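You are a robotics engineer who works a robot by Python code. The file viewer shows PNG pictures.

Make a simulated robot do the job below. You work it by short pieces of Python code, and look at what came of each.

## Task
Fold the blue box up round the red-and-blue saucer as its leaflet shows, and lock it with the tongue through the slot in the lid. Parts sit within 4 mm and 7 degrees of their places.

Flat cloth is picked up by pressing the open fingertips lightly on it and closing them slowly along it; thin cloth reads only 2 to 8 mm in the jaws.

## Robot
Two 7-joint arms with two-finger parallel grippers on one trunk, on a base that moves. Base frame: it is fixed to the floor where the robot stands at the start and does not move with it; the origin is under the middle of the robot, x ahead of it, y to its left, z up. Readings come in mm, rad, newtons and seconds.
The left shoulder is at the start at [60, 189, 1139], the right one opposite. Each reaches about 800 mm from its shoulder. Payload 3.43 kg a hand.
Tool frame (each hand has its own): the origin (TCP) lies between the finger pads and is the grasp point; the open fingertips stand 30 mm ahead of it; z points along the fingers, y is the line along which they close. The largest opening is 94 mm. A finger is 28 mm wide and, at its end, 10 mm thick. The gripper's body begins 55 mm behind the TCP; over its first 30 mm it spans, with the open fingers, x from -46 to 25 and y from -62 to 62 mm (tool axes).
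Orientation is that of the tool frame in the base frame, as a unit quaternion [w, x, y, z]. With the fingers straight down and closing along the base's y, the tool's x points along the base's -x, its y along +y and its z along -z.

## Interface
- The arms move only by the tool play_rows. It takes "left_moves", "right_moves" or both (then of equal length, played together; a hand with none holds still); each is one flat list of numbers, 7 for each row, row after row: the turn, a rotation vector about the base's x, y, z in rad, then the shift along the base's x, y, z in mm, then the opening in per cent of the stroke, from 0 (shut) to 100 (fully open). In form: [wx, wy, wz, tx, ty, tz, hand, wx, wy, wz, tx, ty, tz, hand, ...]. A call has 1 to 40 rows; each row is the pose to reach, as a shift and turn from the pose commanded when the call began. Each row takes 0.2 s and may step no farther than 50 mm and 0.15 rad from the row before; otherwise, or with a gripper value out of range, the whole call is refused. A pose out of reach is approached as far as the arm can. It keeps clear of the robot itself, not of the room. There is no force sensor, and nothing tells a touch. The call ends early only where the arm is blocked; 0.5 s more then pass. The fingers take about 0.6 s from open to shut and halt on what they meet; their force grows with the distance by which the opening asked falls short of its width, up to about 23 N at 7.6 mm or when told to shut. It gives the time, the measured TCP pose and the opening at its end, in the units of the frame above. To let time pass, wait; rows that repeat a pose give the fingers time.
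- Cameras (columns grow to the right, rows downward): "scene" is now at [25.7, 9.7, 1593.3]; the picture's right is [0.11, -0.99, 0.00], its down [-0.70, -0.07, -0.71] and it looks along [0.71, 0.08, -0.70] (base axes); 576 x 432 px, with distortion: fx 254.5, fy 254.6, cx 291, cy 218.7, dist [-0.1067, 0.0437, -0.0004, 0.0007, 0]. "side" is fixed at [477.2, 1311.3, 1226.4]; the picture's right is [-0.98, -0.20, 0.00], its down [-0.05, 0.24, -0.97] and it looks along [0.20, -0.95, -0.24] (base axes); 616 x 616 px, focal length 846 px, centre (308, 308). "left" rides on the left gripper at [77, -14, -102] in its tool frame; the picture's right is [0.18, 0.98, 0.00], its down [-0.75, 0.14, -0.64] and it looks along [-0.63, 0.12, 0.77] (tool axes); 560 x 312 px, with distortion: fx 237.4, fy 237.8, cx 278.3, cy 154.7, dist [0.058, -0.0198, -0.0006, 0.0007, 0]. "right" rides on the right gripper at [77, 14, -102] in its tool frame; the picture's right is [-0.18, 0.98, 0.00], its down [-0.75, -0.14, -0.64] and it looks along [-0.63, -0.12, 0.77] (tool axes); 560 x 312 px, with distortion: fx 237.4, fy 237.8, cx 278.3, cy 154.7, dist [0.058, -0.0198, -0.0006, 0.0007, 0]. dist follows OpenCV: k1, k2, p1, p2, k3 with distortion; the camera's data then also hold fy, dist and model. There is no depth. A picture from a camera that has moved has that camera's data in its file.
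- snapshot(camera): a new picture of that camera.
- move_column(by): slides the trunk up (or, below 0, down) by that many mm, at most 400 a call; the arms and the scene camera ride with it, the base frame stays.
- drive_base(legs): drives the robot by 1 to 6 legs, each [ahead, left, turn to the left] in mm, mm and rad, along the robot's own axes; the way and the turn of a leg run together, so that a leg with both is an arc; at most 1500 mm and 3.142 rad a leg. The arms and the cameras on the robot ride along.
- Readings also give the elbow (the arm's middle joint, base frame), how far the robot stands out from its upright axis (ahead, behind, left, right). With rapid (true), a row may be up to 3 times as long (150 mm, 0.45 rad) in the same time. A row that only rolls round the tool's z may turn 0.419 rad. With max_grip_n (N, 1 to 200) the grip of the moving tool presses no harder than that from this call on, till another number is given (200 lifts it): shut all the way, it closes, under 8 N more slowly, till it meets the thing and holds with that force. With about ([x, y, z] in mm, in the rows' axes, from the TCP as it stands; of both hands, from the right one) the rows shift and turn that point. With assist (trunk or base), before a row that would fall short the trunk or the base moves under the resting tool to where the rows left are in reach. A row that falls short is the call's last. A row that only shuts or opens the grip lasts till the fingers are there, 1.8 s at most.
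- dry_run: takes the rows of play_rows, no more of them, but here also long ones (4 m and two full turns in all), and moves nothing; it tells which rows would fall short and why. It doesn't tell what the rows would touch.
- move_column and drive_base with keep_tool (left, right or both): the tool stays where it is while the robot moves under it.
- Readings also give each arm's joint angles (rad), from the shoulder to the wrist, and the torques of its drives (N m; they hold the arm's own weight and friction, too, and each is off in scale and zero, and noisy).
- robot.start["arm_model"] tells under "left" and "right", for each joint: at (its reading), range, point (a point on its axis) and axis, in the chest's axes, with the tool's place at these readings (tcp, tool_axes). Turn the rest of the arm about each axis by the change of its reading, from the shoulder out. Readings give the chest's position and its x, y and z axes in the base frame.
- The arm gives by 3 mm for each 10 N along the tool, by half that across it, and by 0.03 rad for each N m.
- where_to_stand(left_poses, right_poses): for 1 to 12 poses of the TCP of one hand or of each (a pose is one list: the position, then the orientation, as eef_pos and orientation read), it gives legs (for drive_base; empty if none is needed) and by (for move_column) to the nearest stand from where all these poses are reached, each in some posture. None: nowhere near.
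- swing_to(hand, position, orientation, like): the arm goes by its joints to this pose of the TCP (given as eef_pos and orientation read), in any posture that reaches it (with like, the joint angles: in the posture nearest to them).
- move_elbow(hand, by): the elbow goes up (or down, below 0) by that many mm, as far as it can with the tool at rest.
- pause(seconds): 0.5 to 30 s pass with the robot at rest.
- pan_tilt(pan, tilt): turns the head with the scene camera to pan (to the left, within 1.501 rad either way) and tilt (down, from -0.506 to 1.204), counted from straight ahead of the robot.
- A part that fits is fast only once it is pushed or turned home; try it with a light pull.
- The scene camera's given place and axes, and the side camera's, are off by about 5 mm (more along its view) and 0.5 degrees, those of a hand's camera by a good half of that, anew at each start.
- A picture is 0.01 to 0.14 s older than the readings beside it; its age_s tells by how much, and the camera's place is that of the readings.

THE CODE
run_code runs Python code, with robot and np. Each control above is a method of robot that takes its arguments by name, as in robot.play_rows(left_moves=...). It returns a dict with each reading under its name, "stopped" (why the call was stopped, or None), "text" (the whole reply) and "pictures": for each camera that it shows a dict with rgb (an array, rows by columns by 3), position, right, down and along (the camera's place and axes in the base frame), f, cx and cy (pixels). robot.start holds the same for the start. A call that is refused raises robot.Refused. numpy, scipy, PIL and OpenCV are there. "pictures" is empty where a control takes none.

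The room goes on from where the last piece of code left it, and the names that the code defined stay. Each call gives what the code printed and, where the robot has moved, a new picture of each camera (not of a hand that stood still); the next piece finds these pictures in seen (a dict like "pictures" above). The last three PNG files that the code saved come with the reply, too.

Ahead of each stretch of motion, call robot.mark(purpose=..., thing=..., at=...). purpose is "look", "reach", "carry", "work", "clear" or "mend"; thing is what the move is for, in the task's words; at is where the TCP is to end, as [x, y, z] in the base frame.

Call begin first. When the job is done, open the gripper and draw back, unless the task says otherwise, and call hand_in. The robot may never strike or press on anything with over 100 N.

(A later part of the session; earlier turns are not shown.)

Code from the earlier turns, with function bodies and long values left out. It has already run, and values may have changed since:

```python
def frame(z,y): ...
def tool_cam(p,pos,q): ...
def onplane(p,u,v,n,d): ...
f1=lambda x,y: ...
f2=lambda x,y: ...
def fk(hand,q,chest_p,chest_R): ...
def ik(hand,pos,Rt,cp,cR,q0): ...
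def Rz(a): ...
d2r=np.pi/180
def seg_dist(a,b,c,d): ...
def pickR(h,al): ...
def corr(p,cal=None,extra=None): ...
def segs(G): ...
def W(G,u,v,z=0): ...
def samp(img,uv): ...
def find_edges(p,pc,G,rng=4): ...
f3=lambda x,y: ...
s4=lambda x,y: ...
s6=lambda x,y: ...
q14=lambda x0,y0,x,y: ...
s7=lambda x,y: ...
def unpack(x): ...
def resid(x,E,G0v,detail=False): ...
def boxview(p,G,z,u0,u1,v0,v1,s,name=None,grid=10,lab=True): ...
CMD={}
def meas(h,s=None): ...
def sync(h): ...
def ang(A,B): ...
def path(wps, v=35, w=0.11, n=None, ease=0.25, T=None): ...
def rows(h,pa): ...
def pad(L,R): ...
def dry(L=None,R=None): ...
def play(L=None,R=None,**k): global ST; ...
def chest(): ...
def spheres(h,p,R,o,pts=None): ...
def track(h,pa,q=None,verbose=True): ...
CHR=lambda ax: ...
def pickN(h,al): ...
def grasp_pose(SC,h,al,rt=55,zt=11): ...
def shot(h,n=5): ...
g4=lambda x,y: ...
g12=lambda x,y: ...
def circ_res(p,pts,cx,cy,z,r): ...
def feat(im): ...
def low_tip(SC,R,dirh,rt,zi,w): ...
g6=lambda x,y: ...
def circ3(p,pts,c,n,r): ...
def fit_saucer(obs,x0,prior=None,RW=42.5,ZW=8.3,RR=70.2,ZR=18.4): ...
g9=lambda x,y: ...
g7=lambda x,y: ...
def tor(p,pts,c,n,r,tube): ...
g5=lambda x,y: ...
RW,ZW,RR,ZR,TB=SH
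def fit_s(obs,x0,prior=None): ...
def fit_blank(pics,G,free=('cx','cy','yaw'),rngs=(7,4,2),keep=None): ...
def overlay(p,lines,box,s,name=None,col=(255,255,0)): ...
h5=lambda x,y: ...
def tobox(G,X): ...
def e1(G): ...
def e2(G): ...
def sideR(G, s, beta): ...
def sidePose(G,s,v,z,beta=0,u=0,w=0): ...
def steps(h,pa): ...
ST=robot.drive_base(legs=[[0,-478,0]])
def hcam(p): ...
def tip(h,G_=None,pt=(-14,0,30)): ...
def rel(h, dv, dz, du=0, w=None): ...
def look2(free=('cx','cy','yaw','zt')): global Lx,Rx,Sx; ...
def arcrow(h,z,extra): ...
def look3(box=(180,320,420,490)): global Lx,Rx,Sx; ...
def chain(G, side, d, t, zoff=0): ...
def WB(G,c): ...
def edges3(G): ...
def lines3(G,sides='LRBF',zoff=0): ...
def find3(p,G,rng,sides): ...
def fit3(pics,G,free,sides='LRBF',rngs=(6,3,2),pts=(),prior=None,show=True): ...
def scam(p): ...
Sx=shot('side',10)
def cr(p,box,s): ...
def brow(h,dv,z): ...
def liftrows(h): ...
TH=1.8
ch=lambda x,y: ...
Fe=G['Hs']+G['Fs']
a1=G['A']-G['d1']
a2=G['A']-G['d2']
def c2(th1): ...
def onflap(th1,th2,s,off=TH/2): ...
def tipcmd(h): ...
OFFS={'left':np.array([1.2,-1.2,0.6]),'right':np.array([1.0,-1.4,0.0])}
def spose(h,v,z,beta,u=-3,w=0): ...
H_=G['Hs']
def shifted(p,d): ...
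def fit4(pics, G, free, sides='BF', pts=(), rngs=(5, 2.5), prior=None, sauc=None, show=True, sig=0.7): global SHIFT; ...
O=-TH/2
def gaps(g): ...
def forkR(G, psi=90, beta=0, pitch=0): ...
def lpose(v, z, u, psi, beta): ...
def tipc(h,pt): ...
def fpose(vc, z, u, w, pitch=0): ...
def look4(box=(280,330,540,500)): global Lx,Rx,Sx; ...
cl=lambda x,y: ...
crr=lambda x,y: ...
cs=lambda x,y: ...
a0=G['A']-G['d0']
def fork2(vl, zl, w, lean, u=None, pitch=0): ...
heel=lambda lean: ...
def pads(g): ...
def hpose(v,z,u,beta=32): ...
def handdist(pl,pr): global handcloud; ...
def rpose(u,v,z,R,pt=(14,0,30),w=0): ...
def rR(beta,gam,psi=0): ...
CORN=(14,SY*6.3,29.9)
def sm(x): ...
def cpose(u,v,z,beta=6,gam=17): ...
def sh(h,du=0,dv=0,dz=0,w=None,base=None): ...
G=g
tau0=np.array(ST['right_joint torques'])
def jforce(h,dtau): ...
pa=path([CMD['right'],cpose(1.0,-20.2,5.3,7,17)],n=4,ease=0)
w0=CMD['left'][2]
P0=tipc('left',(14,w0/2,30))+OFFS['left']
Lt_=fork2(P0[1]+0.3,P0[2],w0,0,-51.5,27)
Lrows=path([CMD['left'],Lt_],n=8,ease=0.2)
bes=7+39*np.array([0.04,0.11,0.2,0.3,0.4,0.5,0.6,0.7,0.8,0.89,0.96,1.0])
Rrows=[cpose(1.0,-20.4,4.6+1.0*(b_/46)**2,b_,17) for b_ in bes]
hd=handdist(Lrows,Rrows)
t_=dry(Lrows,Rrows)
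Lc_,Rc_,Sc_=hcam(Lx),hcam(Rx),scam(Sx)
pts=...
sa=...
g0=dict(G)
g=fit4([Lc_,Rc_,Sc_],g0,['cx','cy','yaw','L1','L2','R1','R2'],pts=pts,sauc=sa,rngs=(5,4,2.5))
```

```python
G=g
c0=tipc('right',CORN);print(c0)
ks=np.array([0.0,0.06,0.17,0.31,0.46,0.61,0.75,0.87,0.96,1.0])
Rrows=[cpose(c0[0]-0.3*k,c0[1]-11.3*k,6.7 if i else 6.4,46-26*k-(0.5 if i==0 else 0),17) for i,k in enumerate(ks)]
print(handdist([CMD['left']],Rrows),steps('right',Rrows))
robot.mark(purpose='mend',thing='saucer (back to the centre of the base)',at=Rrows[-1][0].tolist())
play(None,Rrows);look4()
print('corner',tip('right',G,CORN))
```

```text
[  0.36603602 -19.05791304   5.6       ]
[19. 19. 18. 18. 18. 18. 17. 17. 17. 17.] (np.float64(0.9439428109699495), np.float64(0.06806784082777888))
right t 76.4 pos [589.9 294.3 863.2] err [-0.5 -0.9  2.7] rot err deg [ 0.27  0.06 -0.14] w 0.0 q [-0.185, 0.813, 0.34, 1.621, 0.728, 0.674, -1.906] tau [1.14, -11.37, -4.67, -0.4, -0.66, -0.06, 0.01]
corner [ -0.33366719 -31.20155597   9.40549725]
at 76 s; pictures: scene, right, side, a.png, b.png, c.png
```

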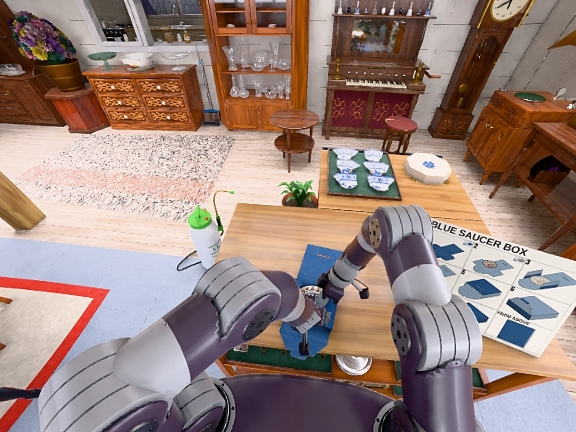

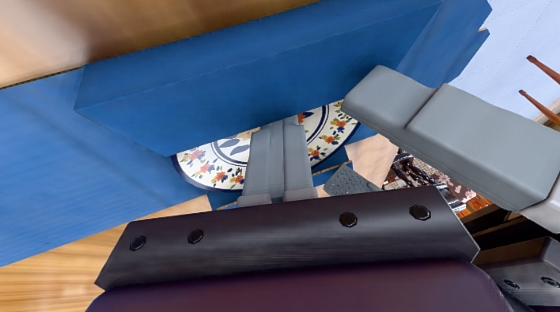

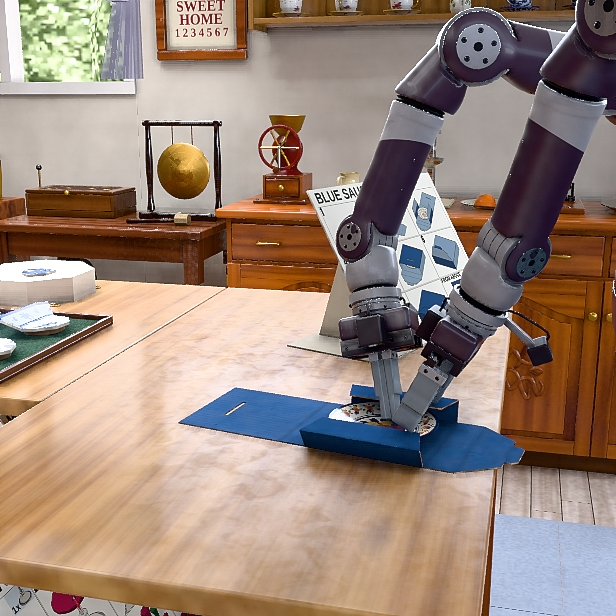

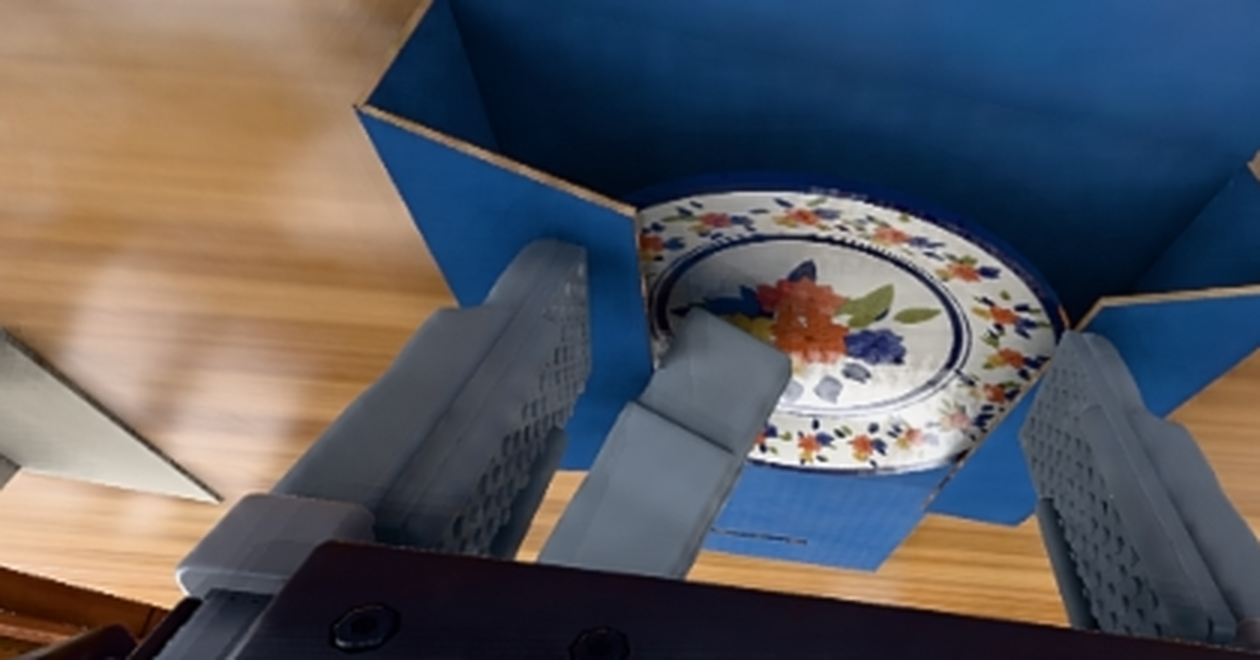

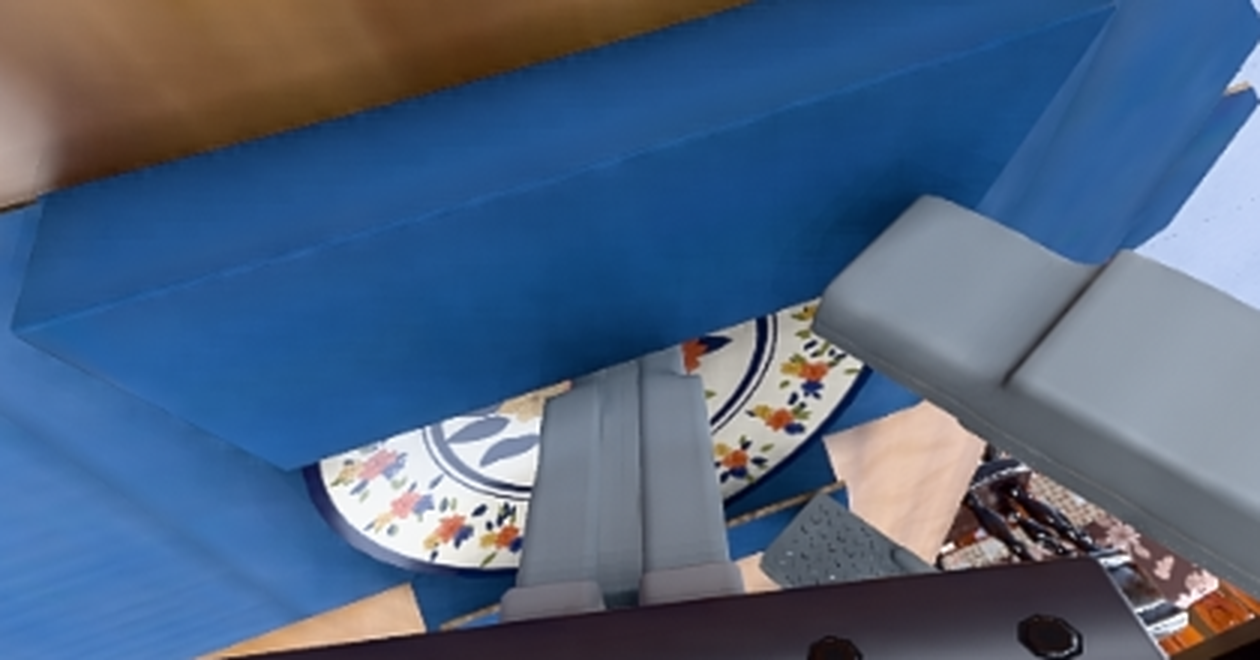

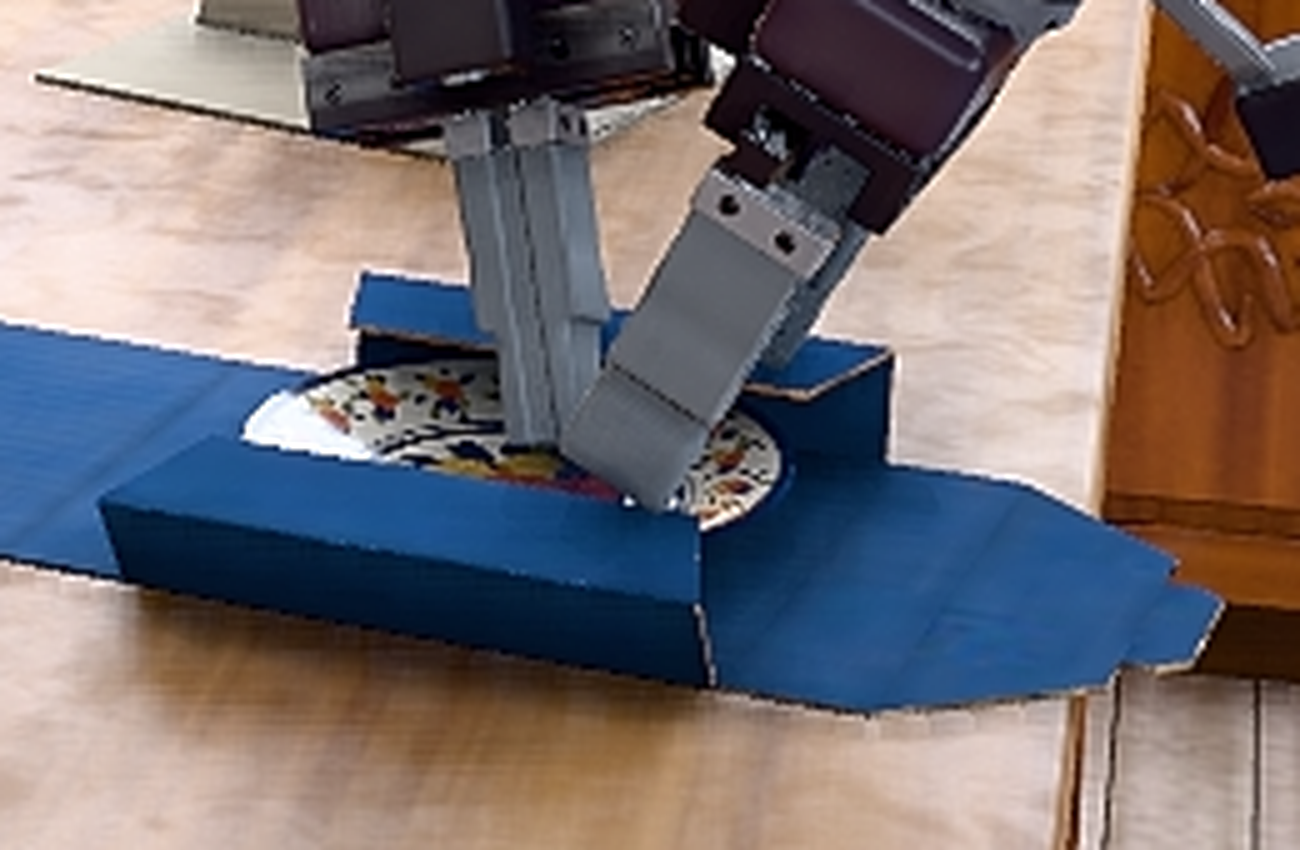

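```python
Lc_,Rc_,Sc_=hcam(Lx),hcam(Rx),scam(Sx)
pts=[(Lc_,'R',(Fe,-a2),cl(635,213)),(Lc_,'R',(H_,-a1),cl(360,105)),(Lc_,'L',(Fe,-a2),cl(1101,301)),(Lc_,'L',(0,-a0),cl(1250,166)),(Lc_,'L',(H_,a1,O),cl(1019,525)),
(Rc_,'R',(H_,a1,O),crr(12,330)),(Rc_,'R',(Fe,a2,O),crr(288,471)),(Rc_,'R',(0,a0,O),crr(45,196)),(Rc_,'L',(0,a0),crr(412,585)),(Rc_,'L',(0,-a0),crr(824,437)),(Rc_,'L',(Fe,-a2),crr(843,485)),
(Sc_,'L',(H_,a1,O),cs(99,501)),(Sc_,'L',(0,a0,O),cs(122,584)),(Sc_,'L',(H_,-a1),cs(699,603)),(Sc_,'L',(0,-a0),cs(716,686)),(Sc_,'R',(Fe,a2),cs(351,325)),(Sc_,'R',(H_,a1,O),cs(363,272)),(Sc_,'R',(H_,-a1),cs(892,351)),(Sc_,'R',(Fe,-a2),cs(803,397))]
sa=[(Lc_,np.array([cl(*a) for a in[(640,192),(700,177),(800,174),(900,193),(980,228),(1040,278),(1065,325),(770,468),(850,476),(920,474)]])),(Rc_,np.array([crr(*a) for a in[(304,480),(325,522),(380,560),(450,577),(510,577),(735,503),(800,452),(865,377)]])),(Sc_,np.array([cs(*a) for a in[(243,425),(275,391),(340,367),(793,465),(780,497)]]))]
g0=dict(G);g0.update(R1=82,R2=100,sv=0)
g=fit4([Lc_,Rc_,Sc_],g0,['cx','cy','yaw','L1','L2','R1','R2'],pts=pts,sauc=sa,rngs=(5,4,2.5))
print('moved',tobox(G,W(g,0,0,0)).round(1),(g['yaw']-G['yaw'])/d2r);pads(g)
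print('flap edges',np.round(chain(g,'L',Fe,0,O),1),np.round(chain(g,'R',Fe,0,O),1),'corner',tip('right',g,CORN)+tobox(g,W(g,0,0)+SHIFT['right']))
th=np.linspace(0,2*np.pi,60);ring=lambda g,r_,z:[W(g,g['su']+r_*np.cos(th),g['sv']+r_*np.sin(th),z)]
overlay(Lc_,lines3(g)+ring(g,RW,TH+ZW),(100,0,480,220),3.3,'a.png');overlay(Rc_,lines3(g)+ring(g,RW,TH+ZW),(40,0,490,220),3,'b.png');overlay(Sc_,lines3(g)+ring(g,RW,TH+ZW),(280,370,480,480),6,'c.png')
```

```text
cx=593.2±0.3 cy=322.2±0.4 yaw=-0.2204±0.001 L1=60.6±0.7 L2=114.2±1.0 R1=84.1±0.5 R2=96.7±0.6 su=0.5±0.2 sv=-0.8±0.4 [47, 40, 131] rms 0.43 shifts [ 0.4  0.4  0.2 -0.1 -0.2  1.6 -0.  -0.   0. ]
point residuals [(0.8, 0.2), (-0.6, 0.4), (0.1, 0.8), (0.0, -2.4), (-0.2, -0.1), (0.9, -1.0), (-0.3, -0.0), (-0.1, -0.8), (-1.7, -0.8), (-2.3, -0.0), (-1.0, -0.7), (-0.1, 0.1), (0.2, -0.4), (-0.6, -0.4), (-0.4, -0.1), (-0.6, 0.3), (0.1, 0.1), (-0.0, -0.3), (0.1, -0.4)]
moved [-0.3 -0.7  0. ] -0.22795237881755118
pads [-51.5  46.4  30.8] [-50.6 -47.   31. ]
flap edges [ 0.  49.7 31.7] [  0.  -37.7  31.1] corner [  0.10357789 -30.73614635  11.03376458]
at 76 s; pictures: a.png, b.png, c.png
```

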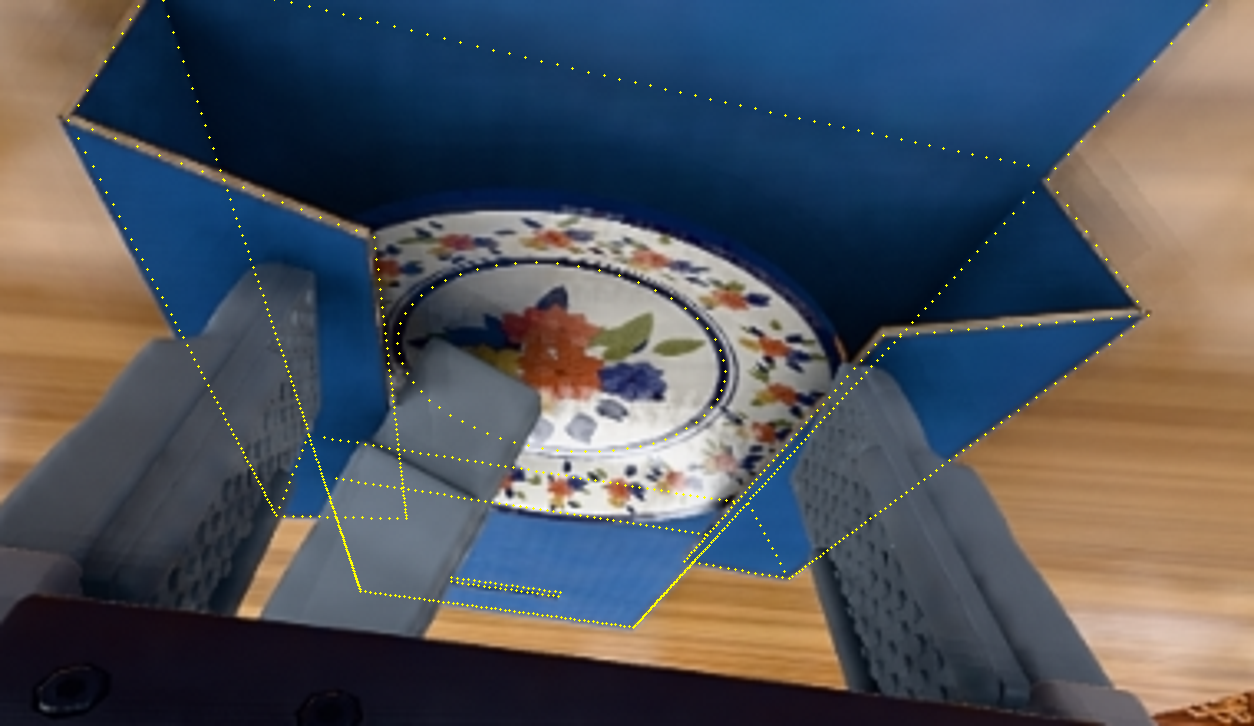

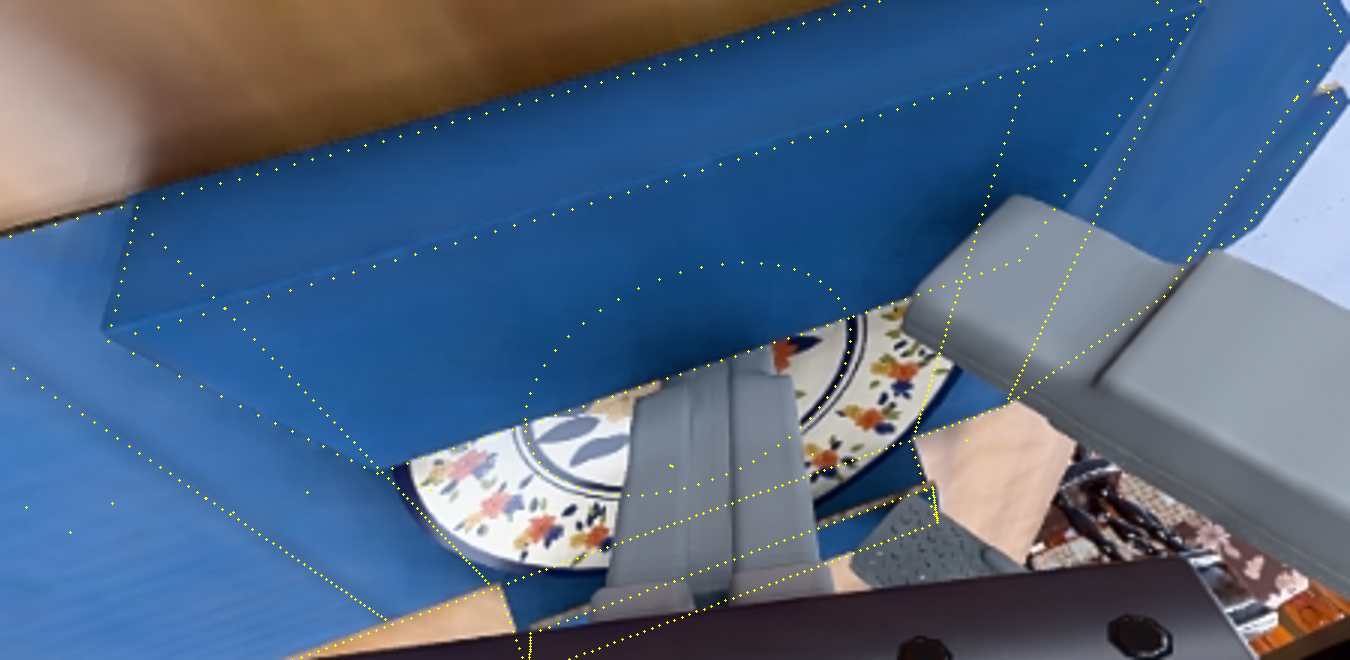

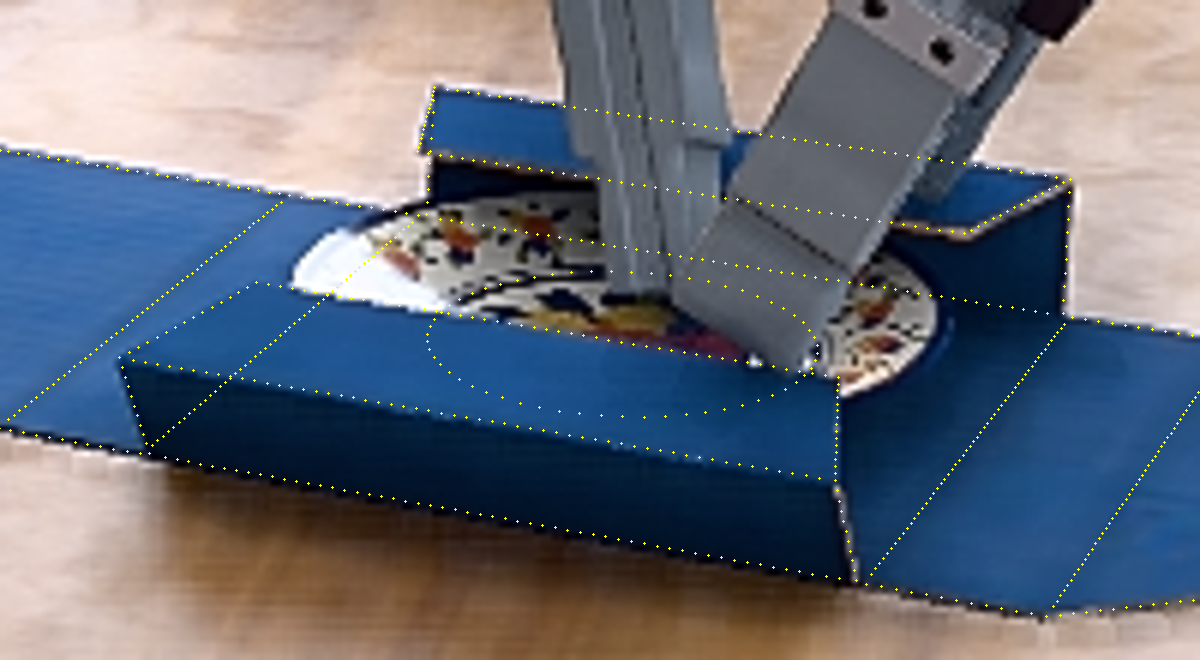

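```python
c0=tipc('right',CORN);Gold=dict(G)
bes=[20,21,24,28,32,36,39.5,42,43]
Rrows=[cpose(c0[0],c0[1],5.2 if i==0 else 4.6+0.8*(b_/46)**2,b_,17) for i,b_ in enumerate(bes)]
n1=len(Rrows)
Rrows+=[cpose(c0[0],c0[1],5.3,43,17)]
robot.mark(purpose='mend',thing='right side wall and flap of the blue box',at=Rrows[-1][0].tolist())
play(None,Rrows);look4()
print('corner',tip('right',G,CORN))
G=g
```

```text
right t 78.5 pos [588.1 280.2 860.9] err [ 0.5 -2.   3.4] rot err deg [ 0.64  0.02 -0.11] w 0.0 q [0.01, 0.84, 0.49, 1.552, 1.105, 0.897, -2.519] tau [0.71, -11.6, -4.78, -1.34, -0.3, -0.83, 0.01]
corner [  0.94580837 -31.89991717   8.8157433 ]
at 78 s; pictures: scene, right, side, a.png, b.png, c.png
```

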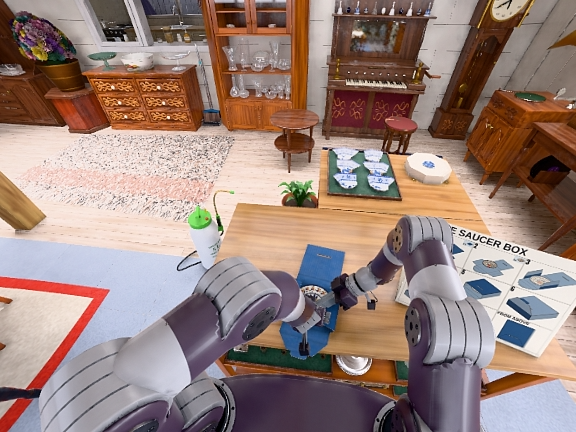

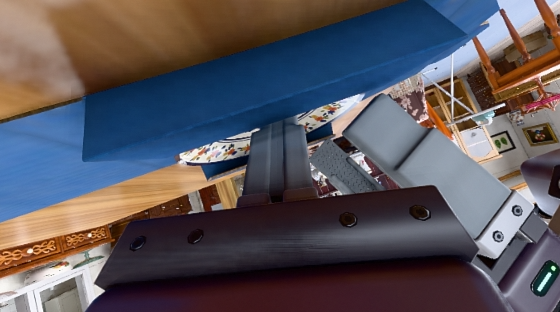

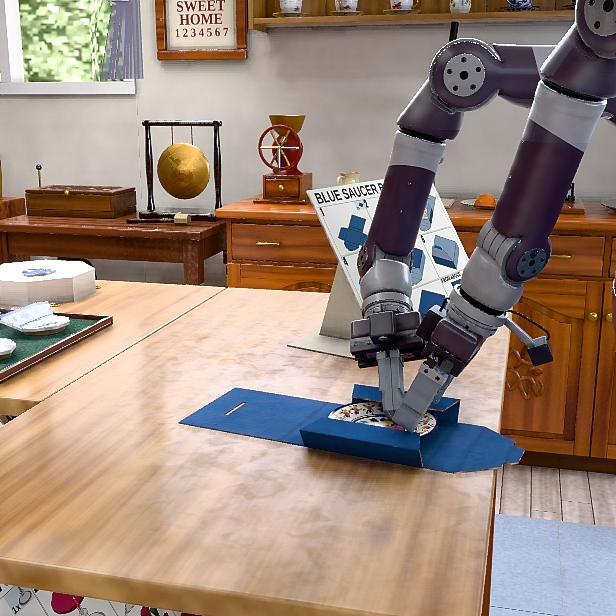

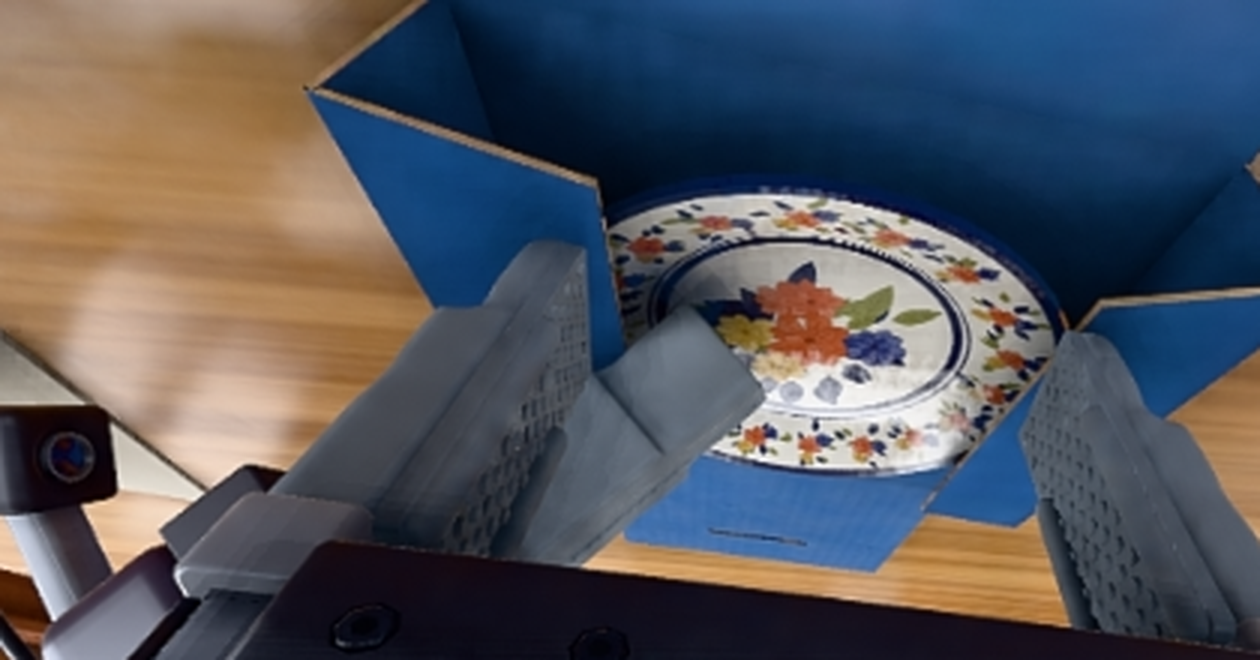

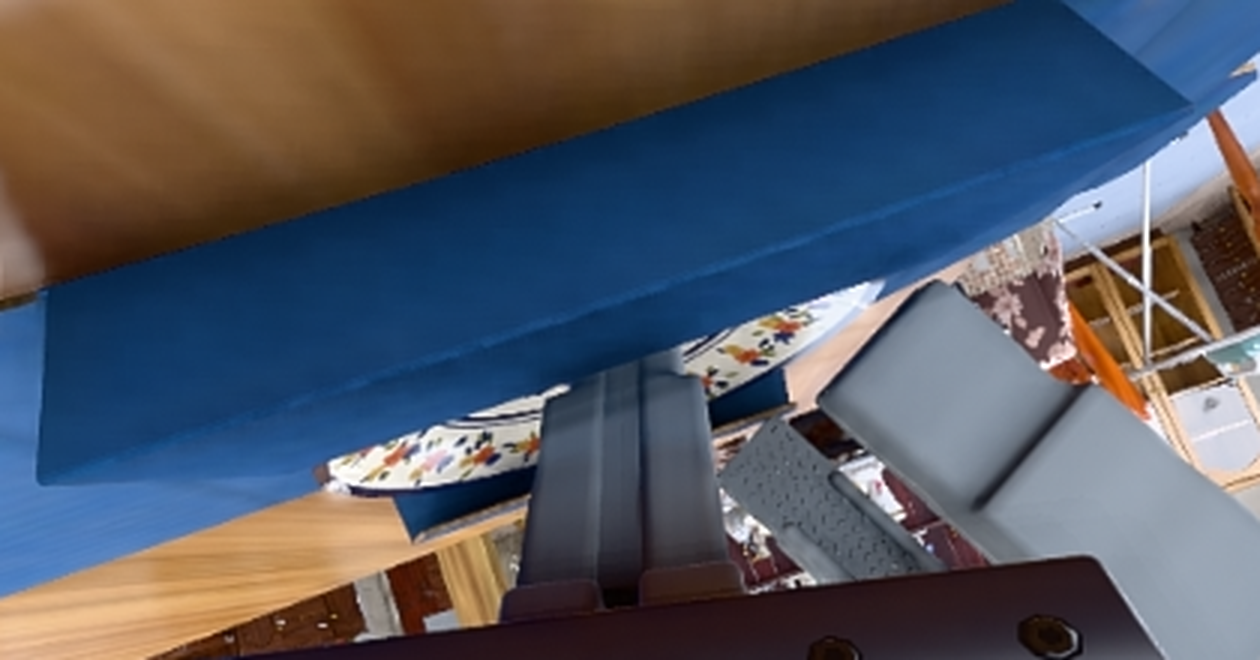

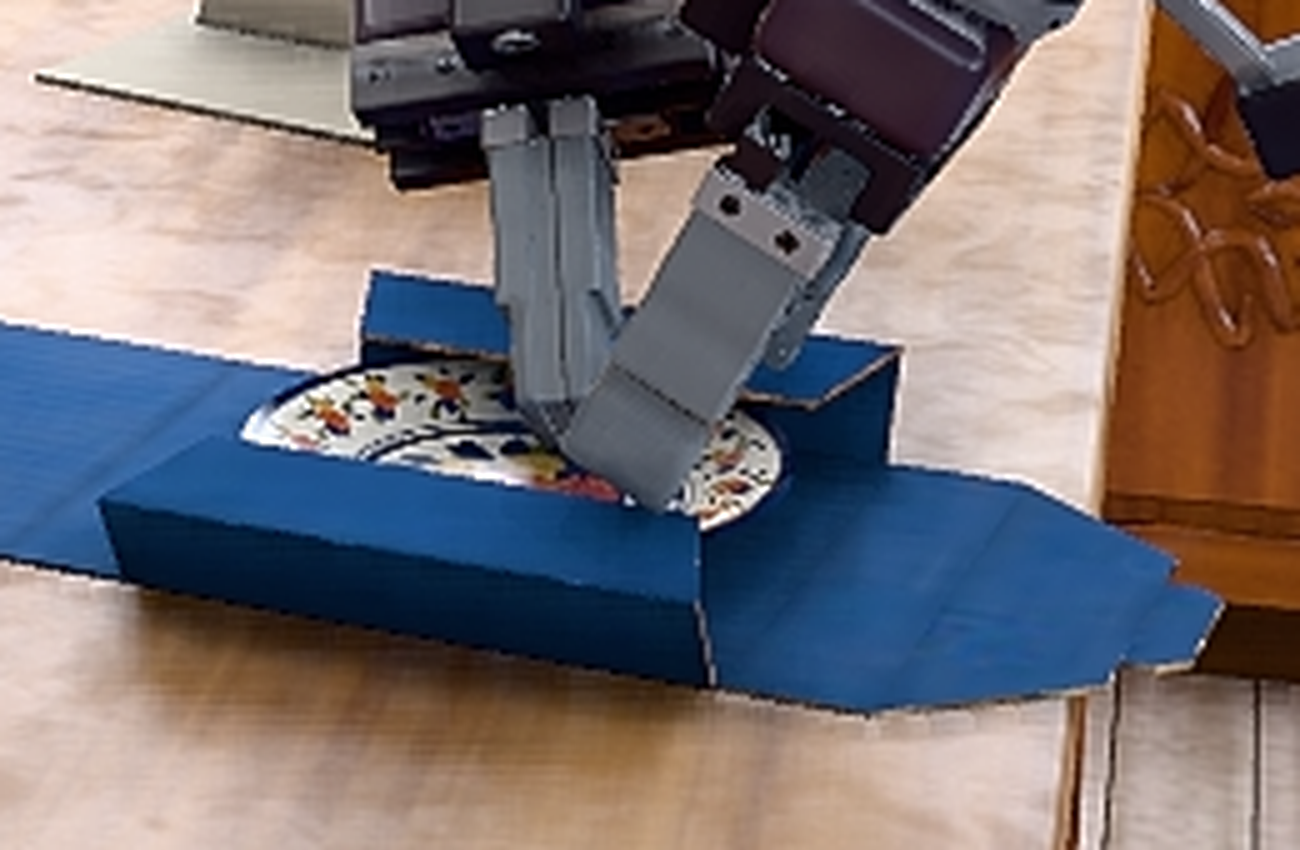

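```python
Lc_,Rc_,Sc_=hcam(Lx),hcam(Rx),scam(Sx)
pts=[(Lc_,'R',(Fe,-a2),cl(598,183)),(Lc_,'R',(H_,-a1),cl(310,89)),(Lc_,'L',(Fe,-a2),cl(1101,302)),(Lc_,'L',(0,-a0),cl(1250,167)),(Lc_,'L',(H_,a1,O),cl(1019,526)),
(Rc_,'R',(H_,a1,O),crr(37,484)),(Rc_,'R',(H_,-a1,O),crr(1192,105)),(Rc_,'R',(0,a0,O),crr(48,291)),
(Sc_,'L',(H_,a1,O),cs(99,501)),(Sc_,'L',(0,a0,O),cs(122,584)),(Sc_,'L',(H_,-a1),cs(699,603)),(Sc_,'L',(0,-a0),cs(716,686)),(Sc_,'R',(Fe,a2),cs(362,336)),(Sc_,'R',(H_,a1,O),cs(372,270)),(Sc_,'R',(H_,-a1),cs(901,349)),(Sc_,'R',(Fe,-a2),cs(812,406))]
sa=[(Lc_,np.array([cl(*a) for a in[(612,205),(700,178),(800,175),(900,194),(980,229),(1040,279),(1065,325),(770,470),(850,477),(920,475)]])),(Sc_,np.array([cs(*a) for a in[(240,425),(275,390),(340,367),(793,465),(780,497)]]))]
g0=dict(G);g0.update(R1=70,R2=115)
g=fit4([Lc_,Rc_,Sc_],g0,['cx','cy','yaw','L1','L2','R1','R2'],pts=pts,sauc=sa,rngs=(5,4,2.5))
pads(g);print('flap edges',np.round(chain(g,'L',Fe,0,O),1),np.round(chain(g,'R',Fe,0,O),1))
G=g
UE=G['A']+G['Hb']+G['Ll'];print('UE',UE,W(G,UE,0),W(G,UE,-30))
HEEL=(14,0,30)
def lidpose(u,v,z,tilt,psi=90,w=0,beta=0): return rpose(u,v,z,rR(beta,-tilt,psi),HEEL,w)
cp,ax=chest()
for v_ in(0,-25,-45):
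    o=[]
    for tl in(4,7,10,13,16):
        a=lidpose(UE+4,v_,0,tl);q,e=ik('right',a[0],a[1],cp,CHR(ax),[-0.1,1.2,0.3,1.0,0,0.9,0]);o.append((tl,round(e,1),round(q[5],2)))
    print(v_,o)
print(q.round(2))
```

```text
cx=593.4±0.3 cy=321.8±0.4 yaw=-0.2191±0.001 L1=60.8±0.7 L2=115.8±0.9 R1=66.9±0.5 R2=119.3±0.7 su=-0.2±0.3 sv=-1.3±0.4 [61, 38, 133] rms 0.33 shifts [-0.2 -0.3  0.3  0.4  0.6 -0.3 -0.  -0.   0.1]
point residuals [(-0.3, 0.0), (-0.6, 0.4), (0.1, -0.0), (-0.2, -1.2), (-0.1, -0.2), (0.1, -0.4), (0.4, 1.3), (-0.2, 0.8), (-0.2, -0.0), (0.1, -0.4), (-0.7, -0.6), (-0.5, -0.3), (-0.5, 0.3), (0.4, 0.3), (-0.4, -0.5), (-0.1, -0.1)]
pads [-52.6  45.7  30.8] [-51.5 -48.1  30.7]
flap edges [ 0.  49.5 30.5] [  0.  -46.6  25.2]
UE 253.08394031774003 [840.44171305 266.85055296 820.4       ] [833.92228583 237.56750208 820.4       ]
0 [(4, np.float64(26.2), np.float64(0.96)), (7, np.float64(17.5), np.float64(0.96)), (10, np.float64(9.0), np.float64(0.96)), (13, np.float64(0.6), np.float64(0.96)), (16, np.float64(0.0), np.float64(0.83))]
-25 [(4, np.float64(20.8), np.float64(0.96)), (7, np.float64(11.9), np.float64(0.96)), (10, np.float64(3.1), np.float64(0.96)), (13, np.float64(0.0), np.float64(0.88)), (16, np.float64(0.0), np.float64(0.75))]
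-45 [(4, np.float64(16.9), np.float64(0.96)), (7, np.float64(7.9), np.float64(0.96)), (10, np.float64(0.0), np.float64(0.96)), (13, np.float64(0.0), np.float64(0.82)), (16, np.float64(0.0), np.float64(0.7))]
[-0.18  1.28  0.17  0.73 -0.15  0.7   0.46]
at 78 s; pictures: none, as the robot has not moved
```

```python
VL=-28;TL_=12.5
c0=tipc('right',CORN)
wp=[CMD['right'],cpose(c0[0]+1.5,c0[1]+5,15,37,17),cpose(10,-20,42,22,14),rpose(70,-22,75,rR(8,4,14),HEEL),rpose(170,-26,66,rR(1,-7,60),HEEL),lidpose(UE+5,VL,24,TL_),lidpose(UE+6,VL,6,TL_)]
Rrows=path(wp,T=[2.5,3,4,6.5,5,3],n=26,ease=0.12)
print(steps('right',Rrows),handdist([CMD['left']],Rrows))
for a in Rrows: 
    cb=tobox(G,handcloud('right',*a));print((tobox(G,a[0]+a[1]@np.array(HEEL))).round(1),cb[:,2].min().round(1),end=' | ')
print(dry(None,Rrows));r=track('right',Rrows)
```

```text
(np.float64(24.47203753134162), np.float64(0.14215341487967875)) [ 17.  17.  17.  18.  22.  16.  21.  33.  49.  64.  75.  87. 100. 113.
 109. 108. 113. 123. 140. 158. 171. 176. 175. 175. 175. 175.]
[ -5.9 -29.7   7.5] 5.6 | [ -5.7 -28.4   9.6] 7.6 | [ -5.  -26.6  13.4] 11.4 | [ -3.8 -24.5  19.1] 17.0 | [ -2.  -21.9  28. ] 25.9 | [  1.2 -20.3  38.2] 36.1 | [  7.5 -21.1  47.5] 45.5 | [ 21.8 -22.   57.8] 56.1 | [ 41.1 -22.4  67.6] 66.2 | [ 60.9 -22.3  74. ] 72.9 | [ 77.6 -21.8  74.9] 74.2 | [ 93.2 -21.8  74.5] 73.9 | [108.4 -22.4  73.5] 73.2 | [123.5 -23.2  72.1] 72.1 | [138.8 -24.2  70.4] 70.3 | [154.4 -25.2  68.3] 68.0 | [170.5 -26.   65.9] 65.5 | [190.3 -26.6  60.8] 60.4 | [213.3 -27.1  52.2] 51.8 | [235.4 -27.5  41.9] 41.7 | [251.8 -27.9  31.7] 31.7 | [258.1 -28.   23.5] 23.5 | [258.6 -28.   17. ] 17.0 | [258.9 -28.   11.8] 11.8 | [259.1 -28.    8.2] 8.2 | [259.1 -28.    6. ] 6.0 | every row is in reach
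0 [-0.    0.84  0.49  1.55  1.1   0.88 -2.5 ] err 0.0 leaf 103 (0)
3 [-0.07  0.79  0.44  1.59  1.02  0.8  -2.32] err 0.0 leaf 124 (0)
6 [-0.21  0.71  0.32  1.66  0.69  0.66 -1.81] err 0.0 leaf 169 (0)
9 [-0.28  0.75  0.19  1.56  0.29  0.67 -1.15] err 0.0 leaf 199 (0)
12 [-0.27  0.83  0.15  1.45  0.14  0.65 -0.71] err 0.0 leaf 209 (0)
15 [-0.26  0.95  0.09  1.29 -0.01  0.69 -0.19] err 0.0 leaf 211 (7)
18 [-0.23  1.17  0.01  1.01 -0.09  0.8   0.21] err 0.0 leaf 207 (7)
21 [-0.2   1.43 -0.09  0.71 -0.1   0.89  0.44] err 0.0 leaf 208 (8)
24 [-0.2   1.48 -0.09  0.66 -0.1   0.89  0.43] err 0.0 leaf 208 (21)
25 [-0.2   1.49 -0.09  0.66 -0.1   0.89  0.43] err 0.0 leaf 208 (21)
min leaf 103 max err 0.0
at 78 s; pictures: scene, side
```

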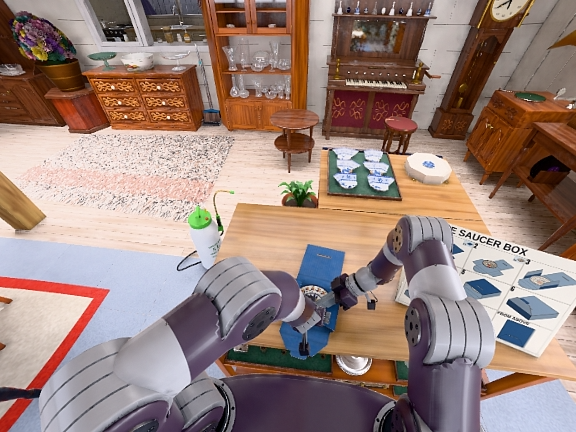

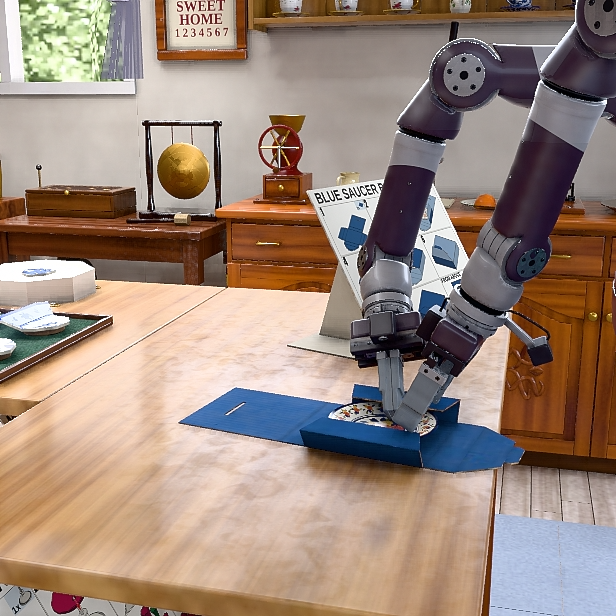

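```python
robot.mark(purpose='reach',thing='lid of the blue box (far edge)',at=Rrows[-1][0].tolist())
play(None,Rrows);look4((160,340,540,490))
print('heel',tip('right',G,HEEL))
```

```text
right t 83.9 pos [848.2 234.2 858.4] err [ 1.  -2.5 -0.3] rot err deg [-0.08  0.15 -0.28] w 0.0 q [-0.195, 1.471, -0.079, 0.661, -0.105, 0.888, 0.435] tau [0.27, -21.21, -10.21, -4.93, -0.11, -0.16, 0.0]
heel [260.50629807 -30.21119783   5.69681916]
at 84 s; pictures: scene, right, side, a.png, b.png, c.png
```

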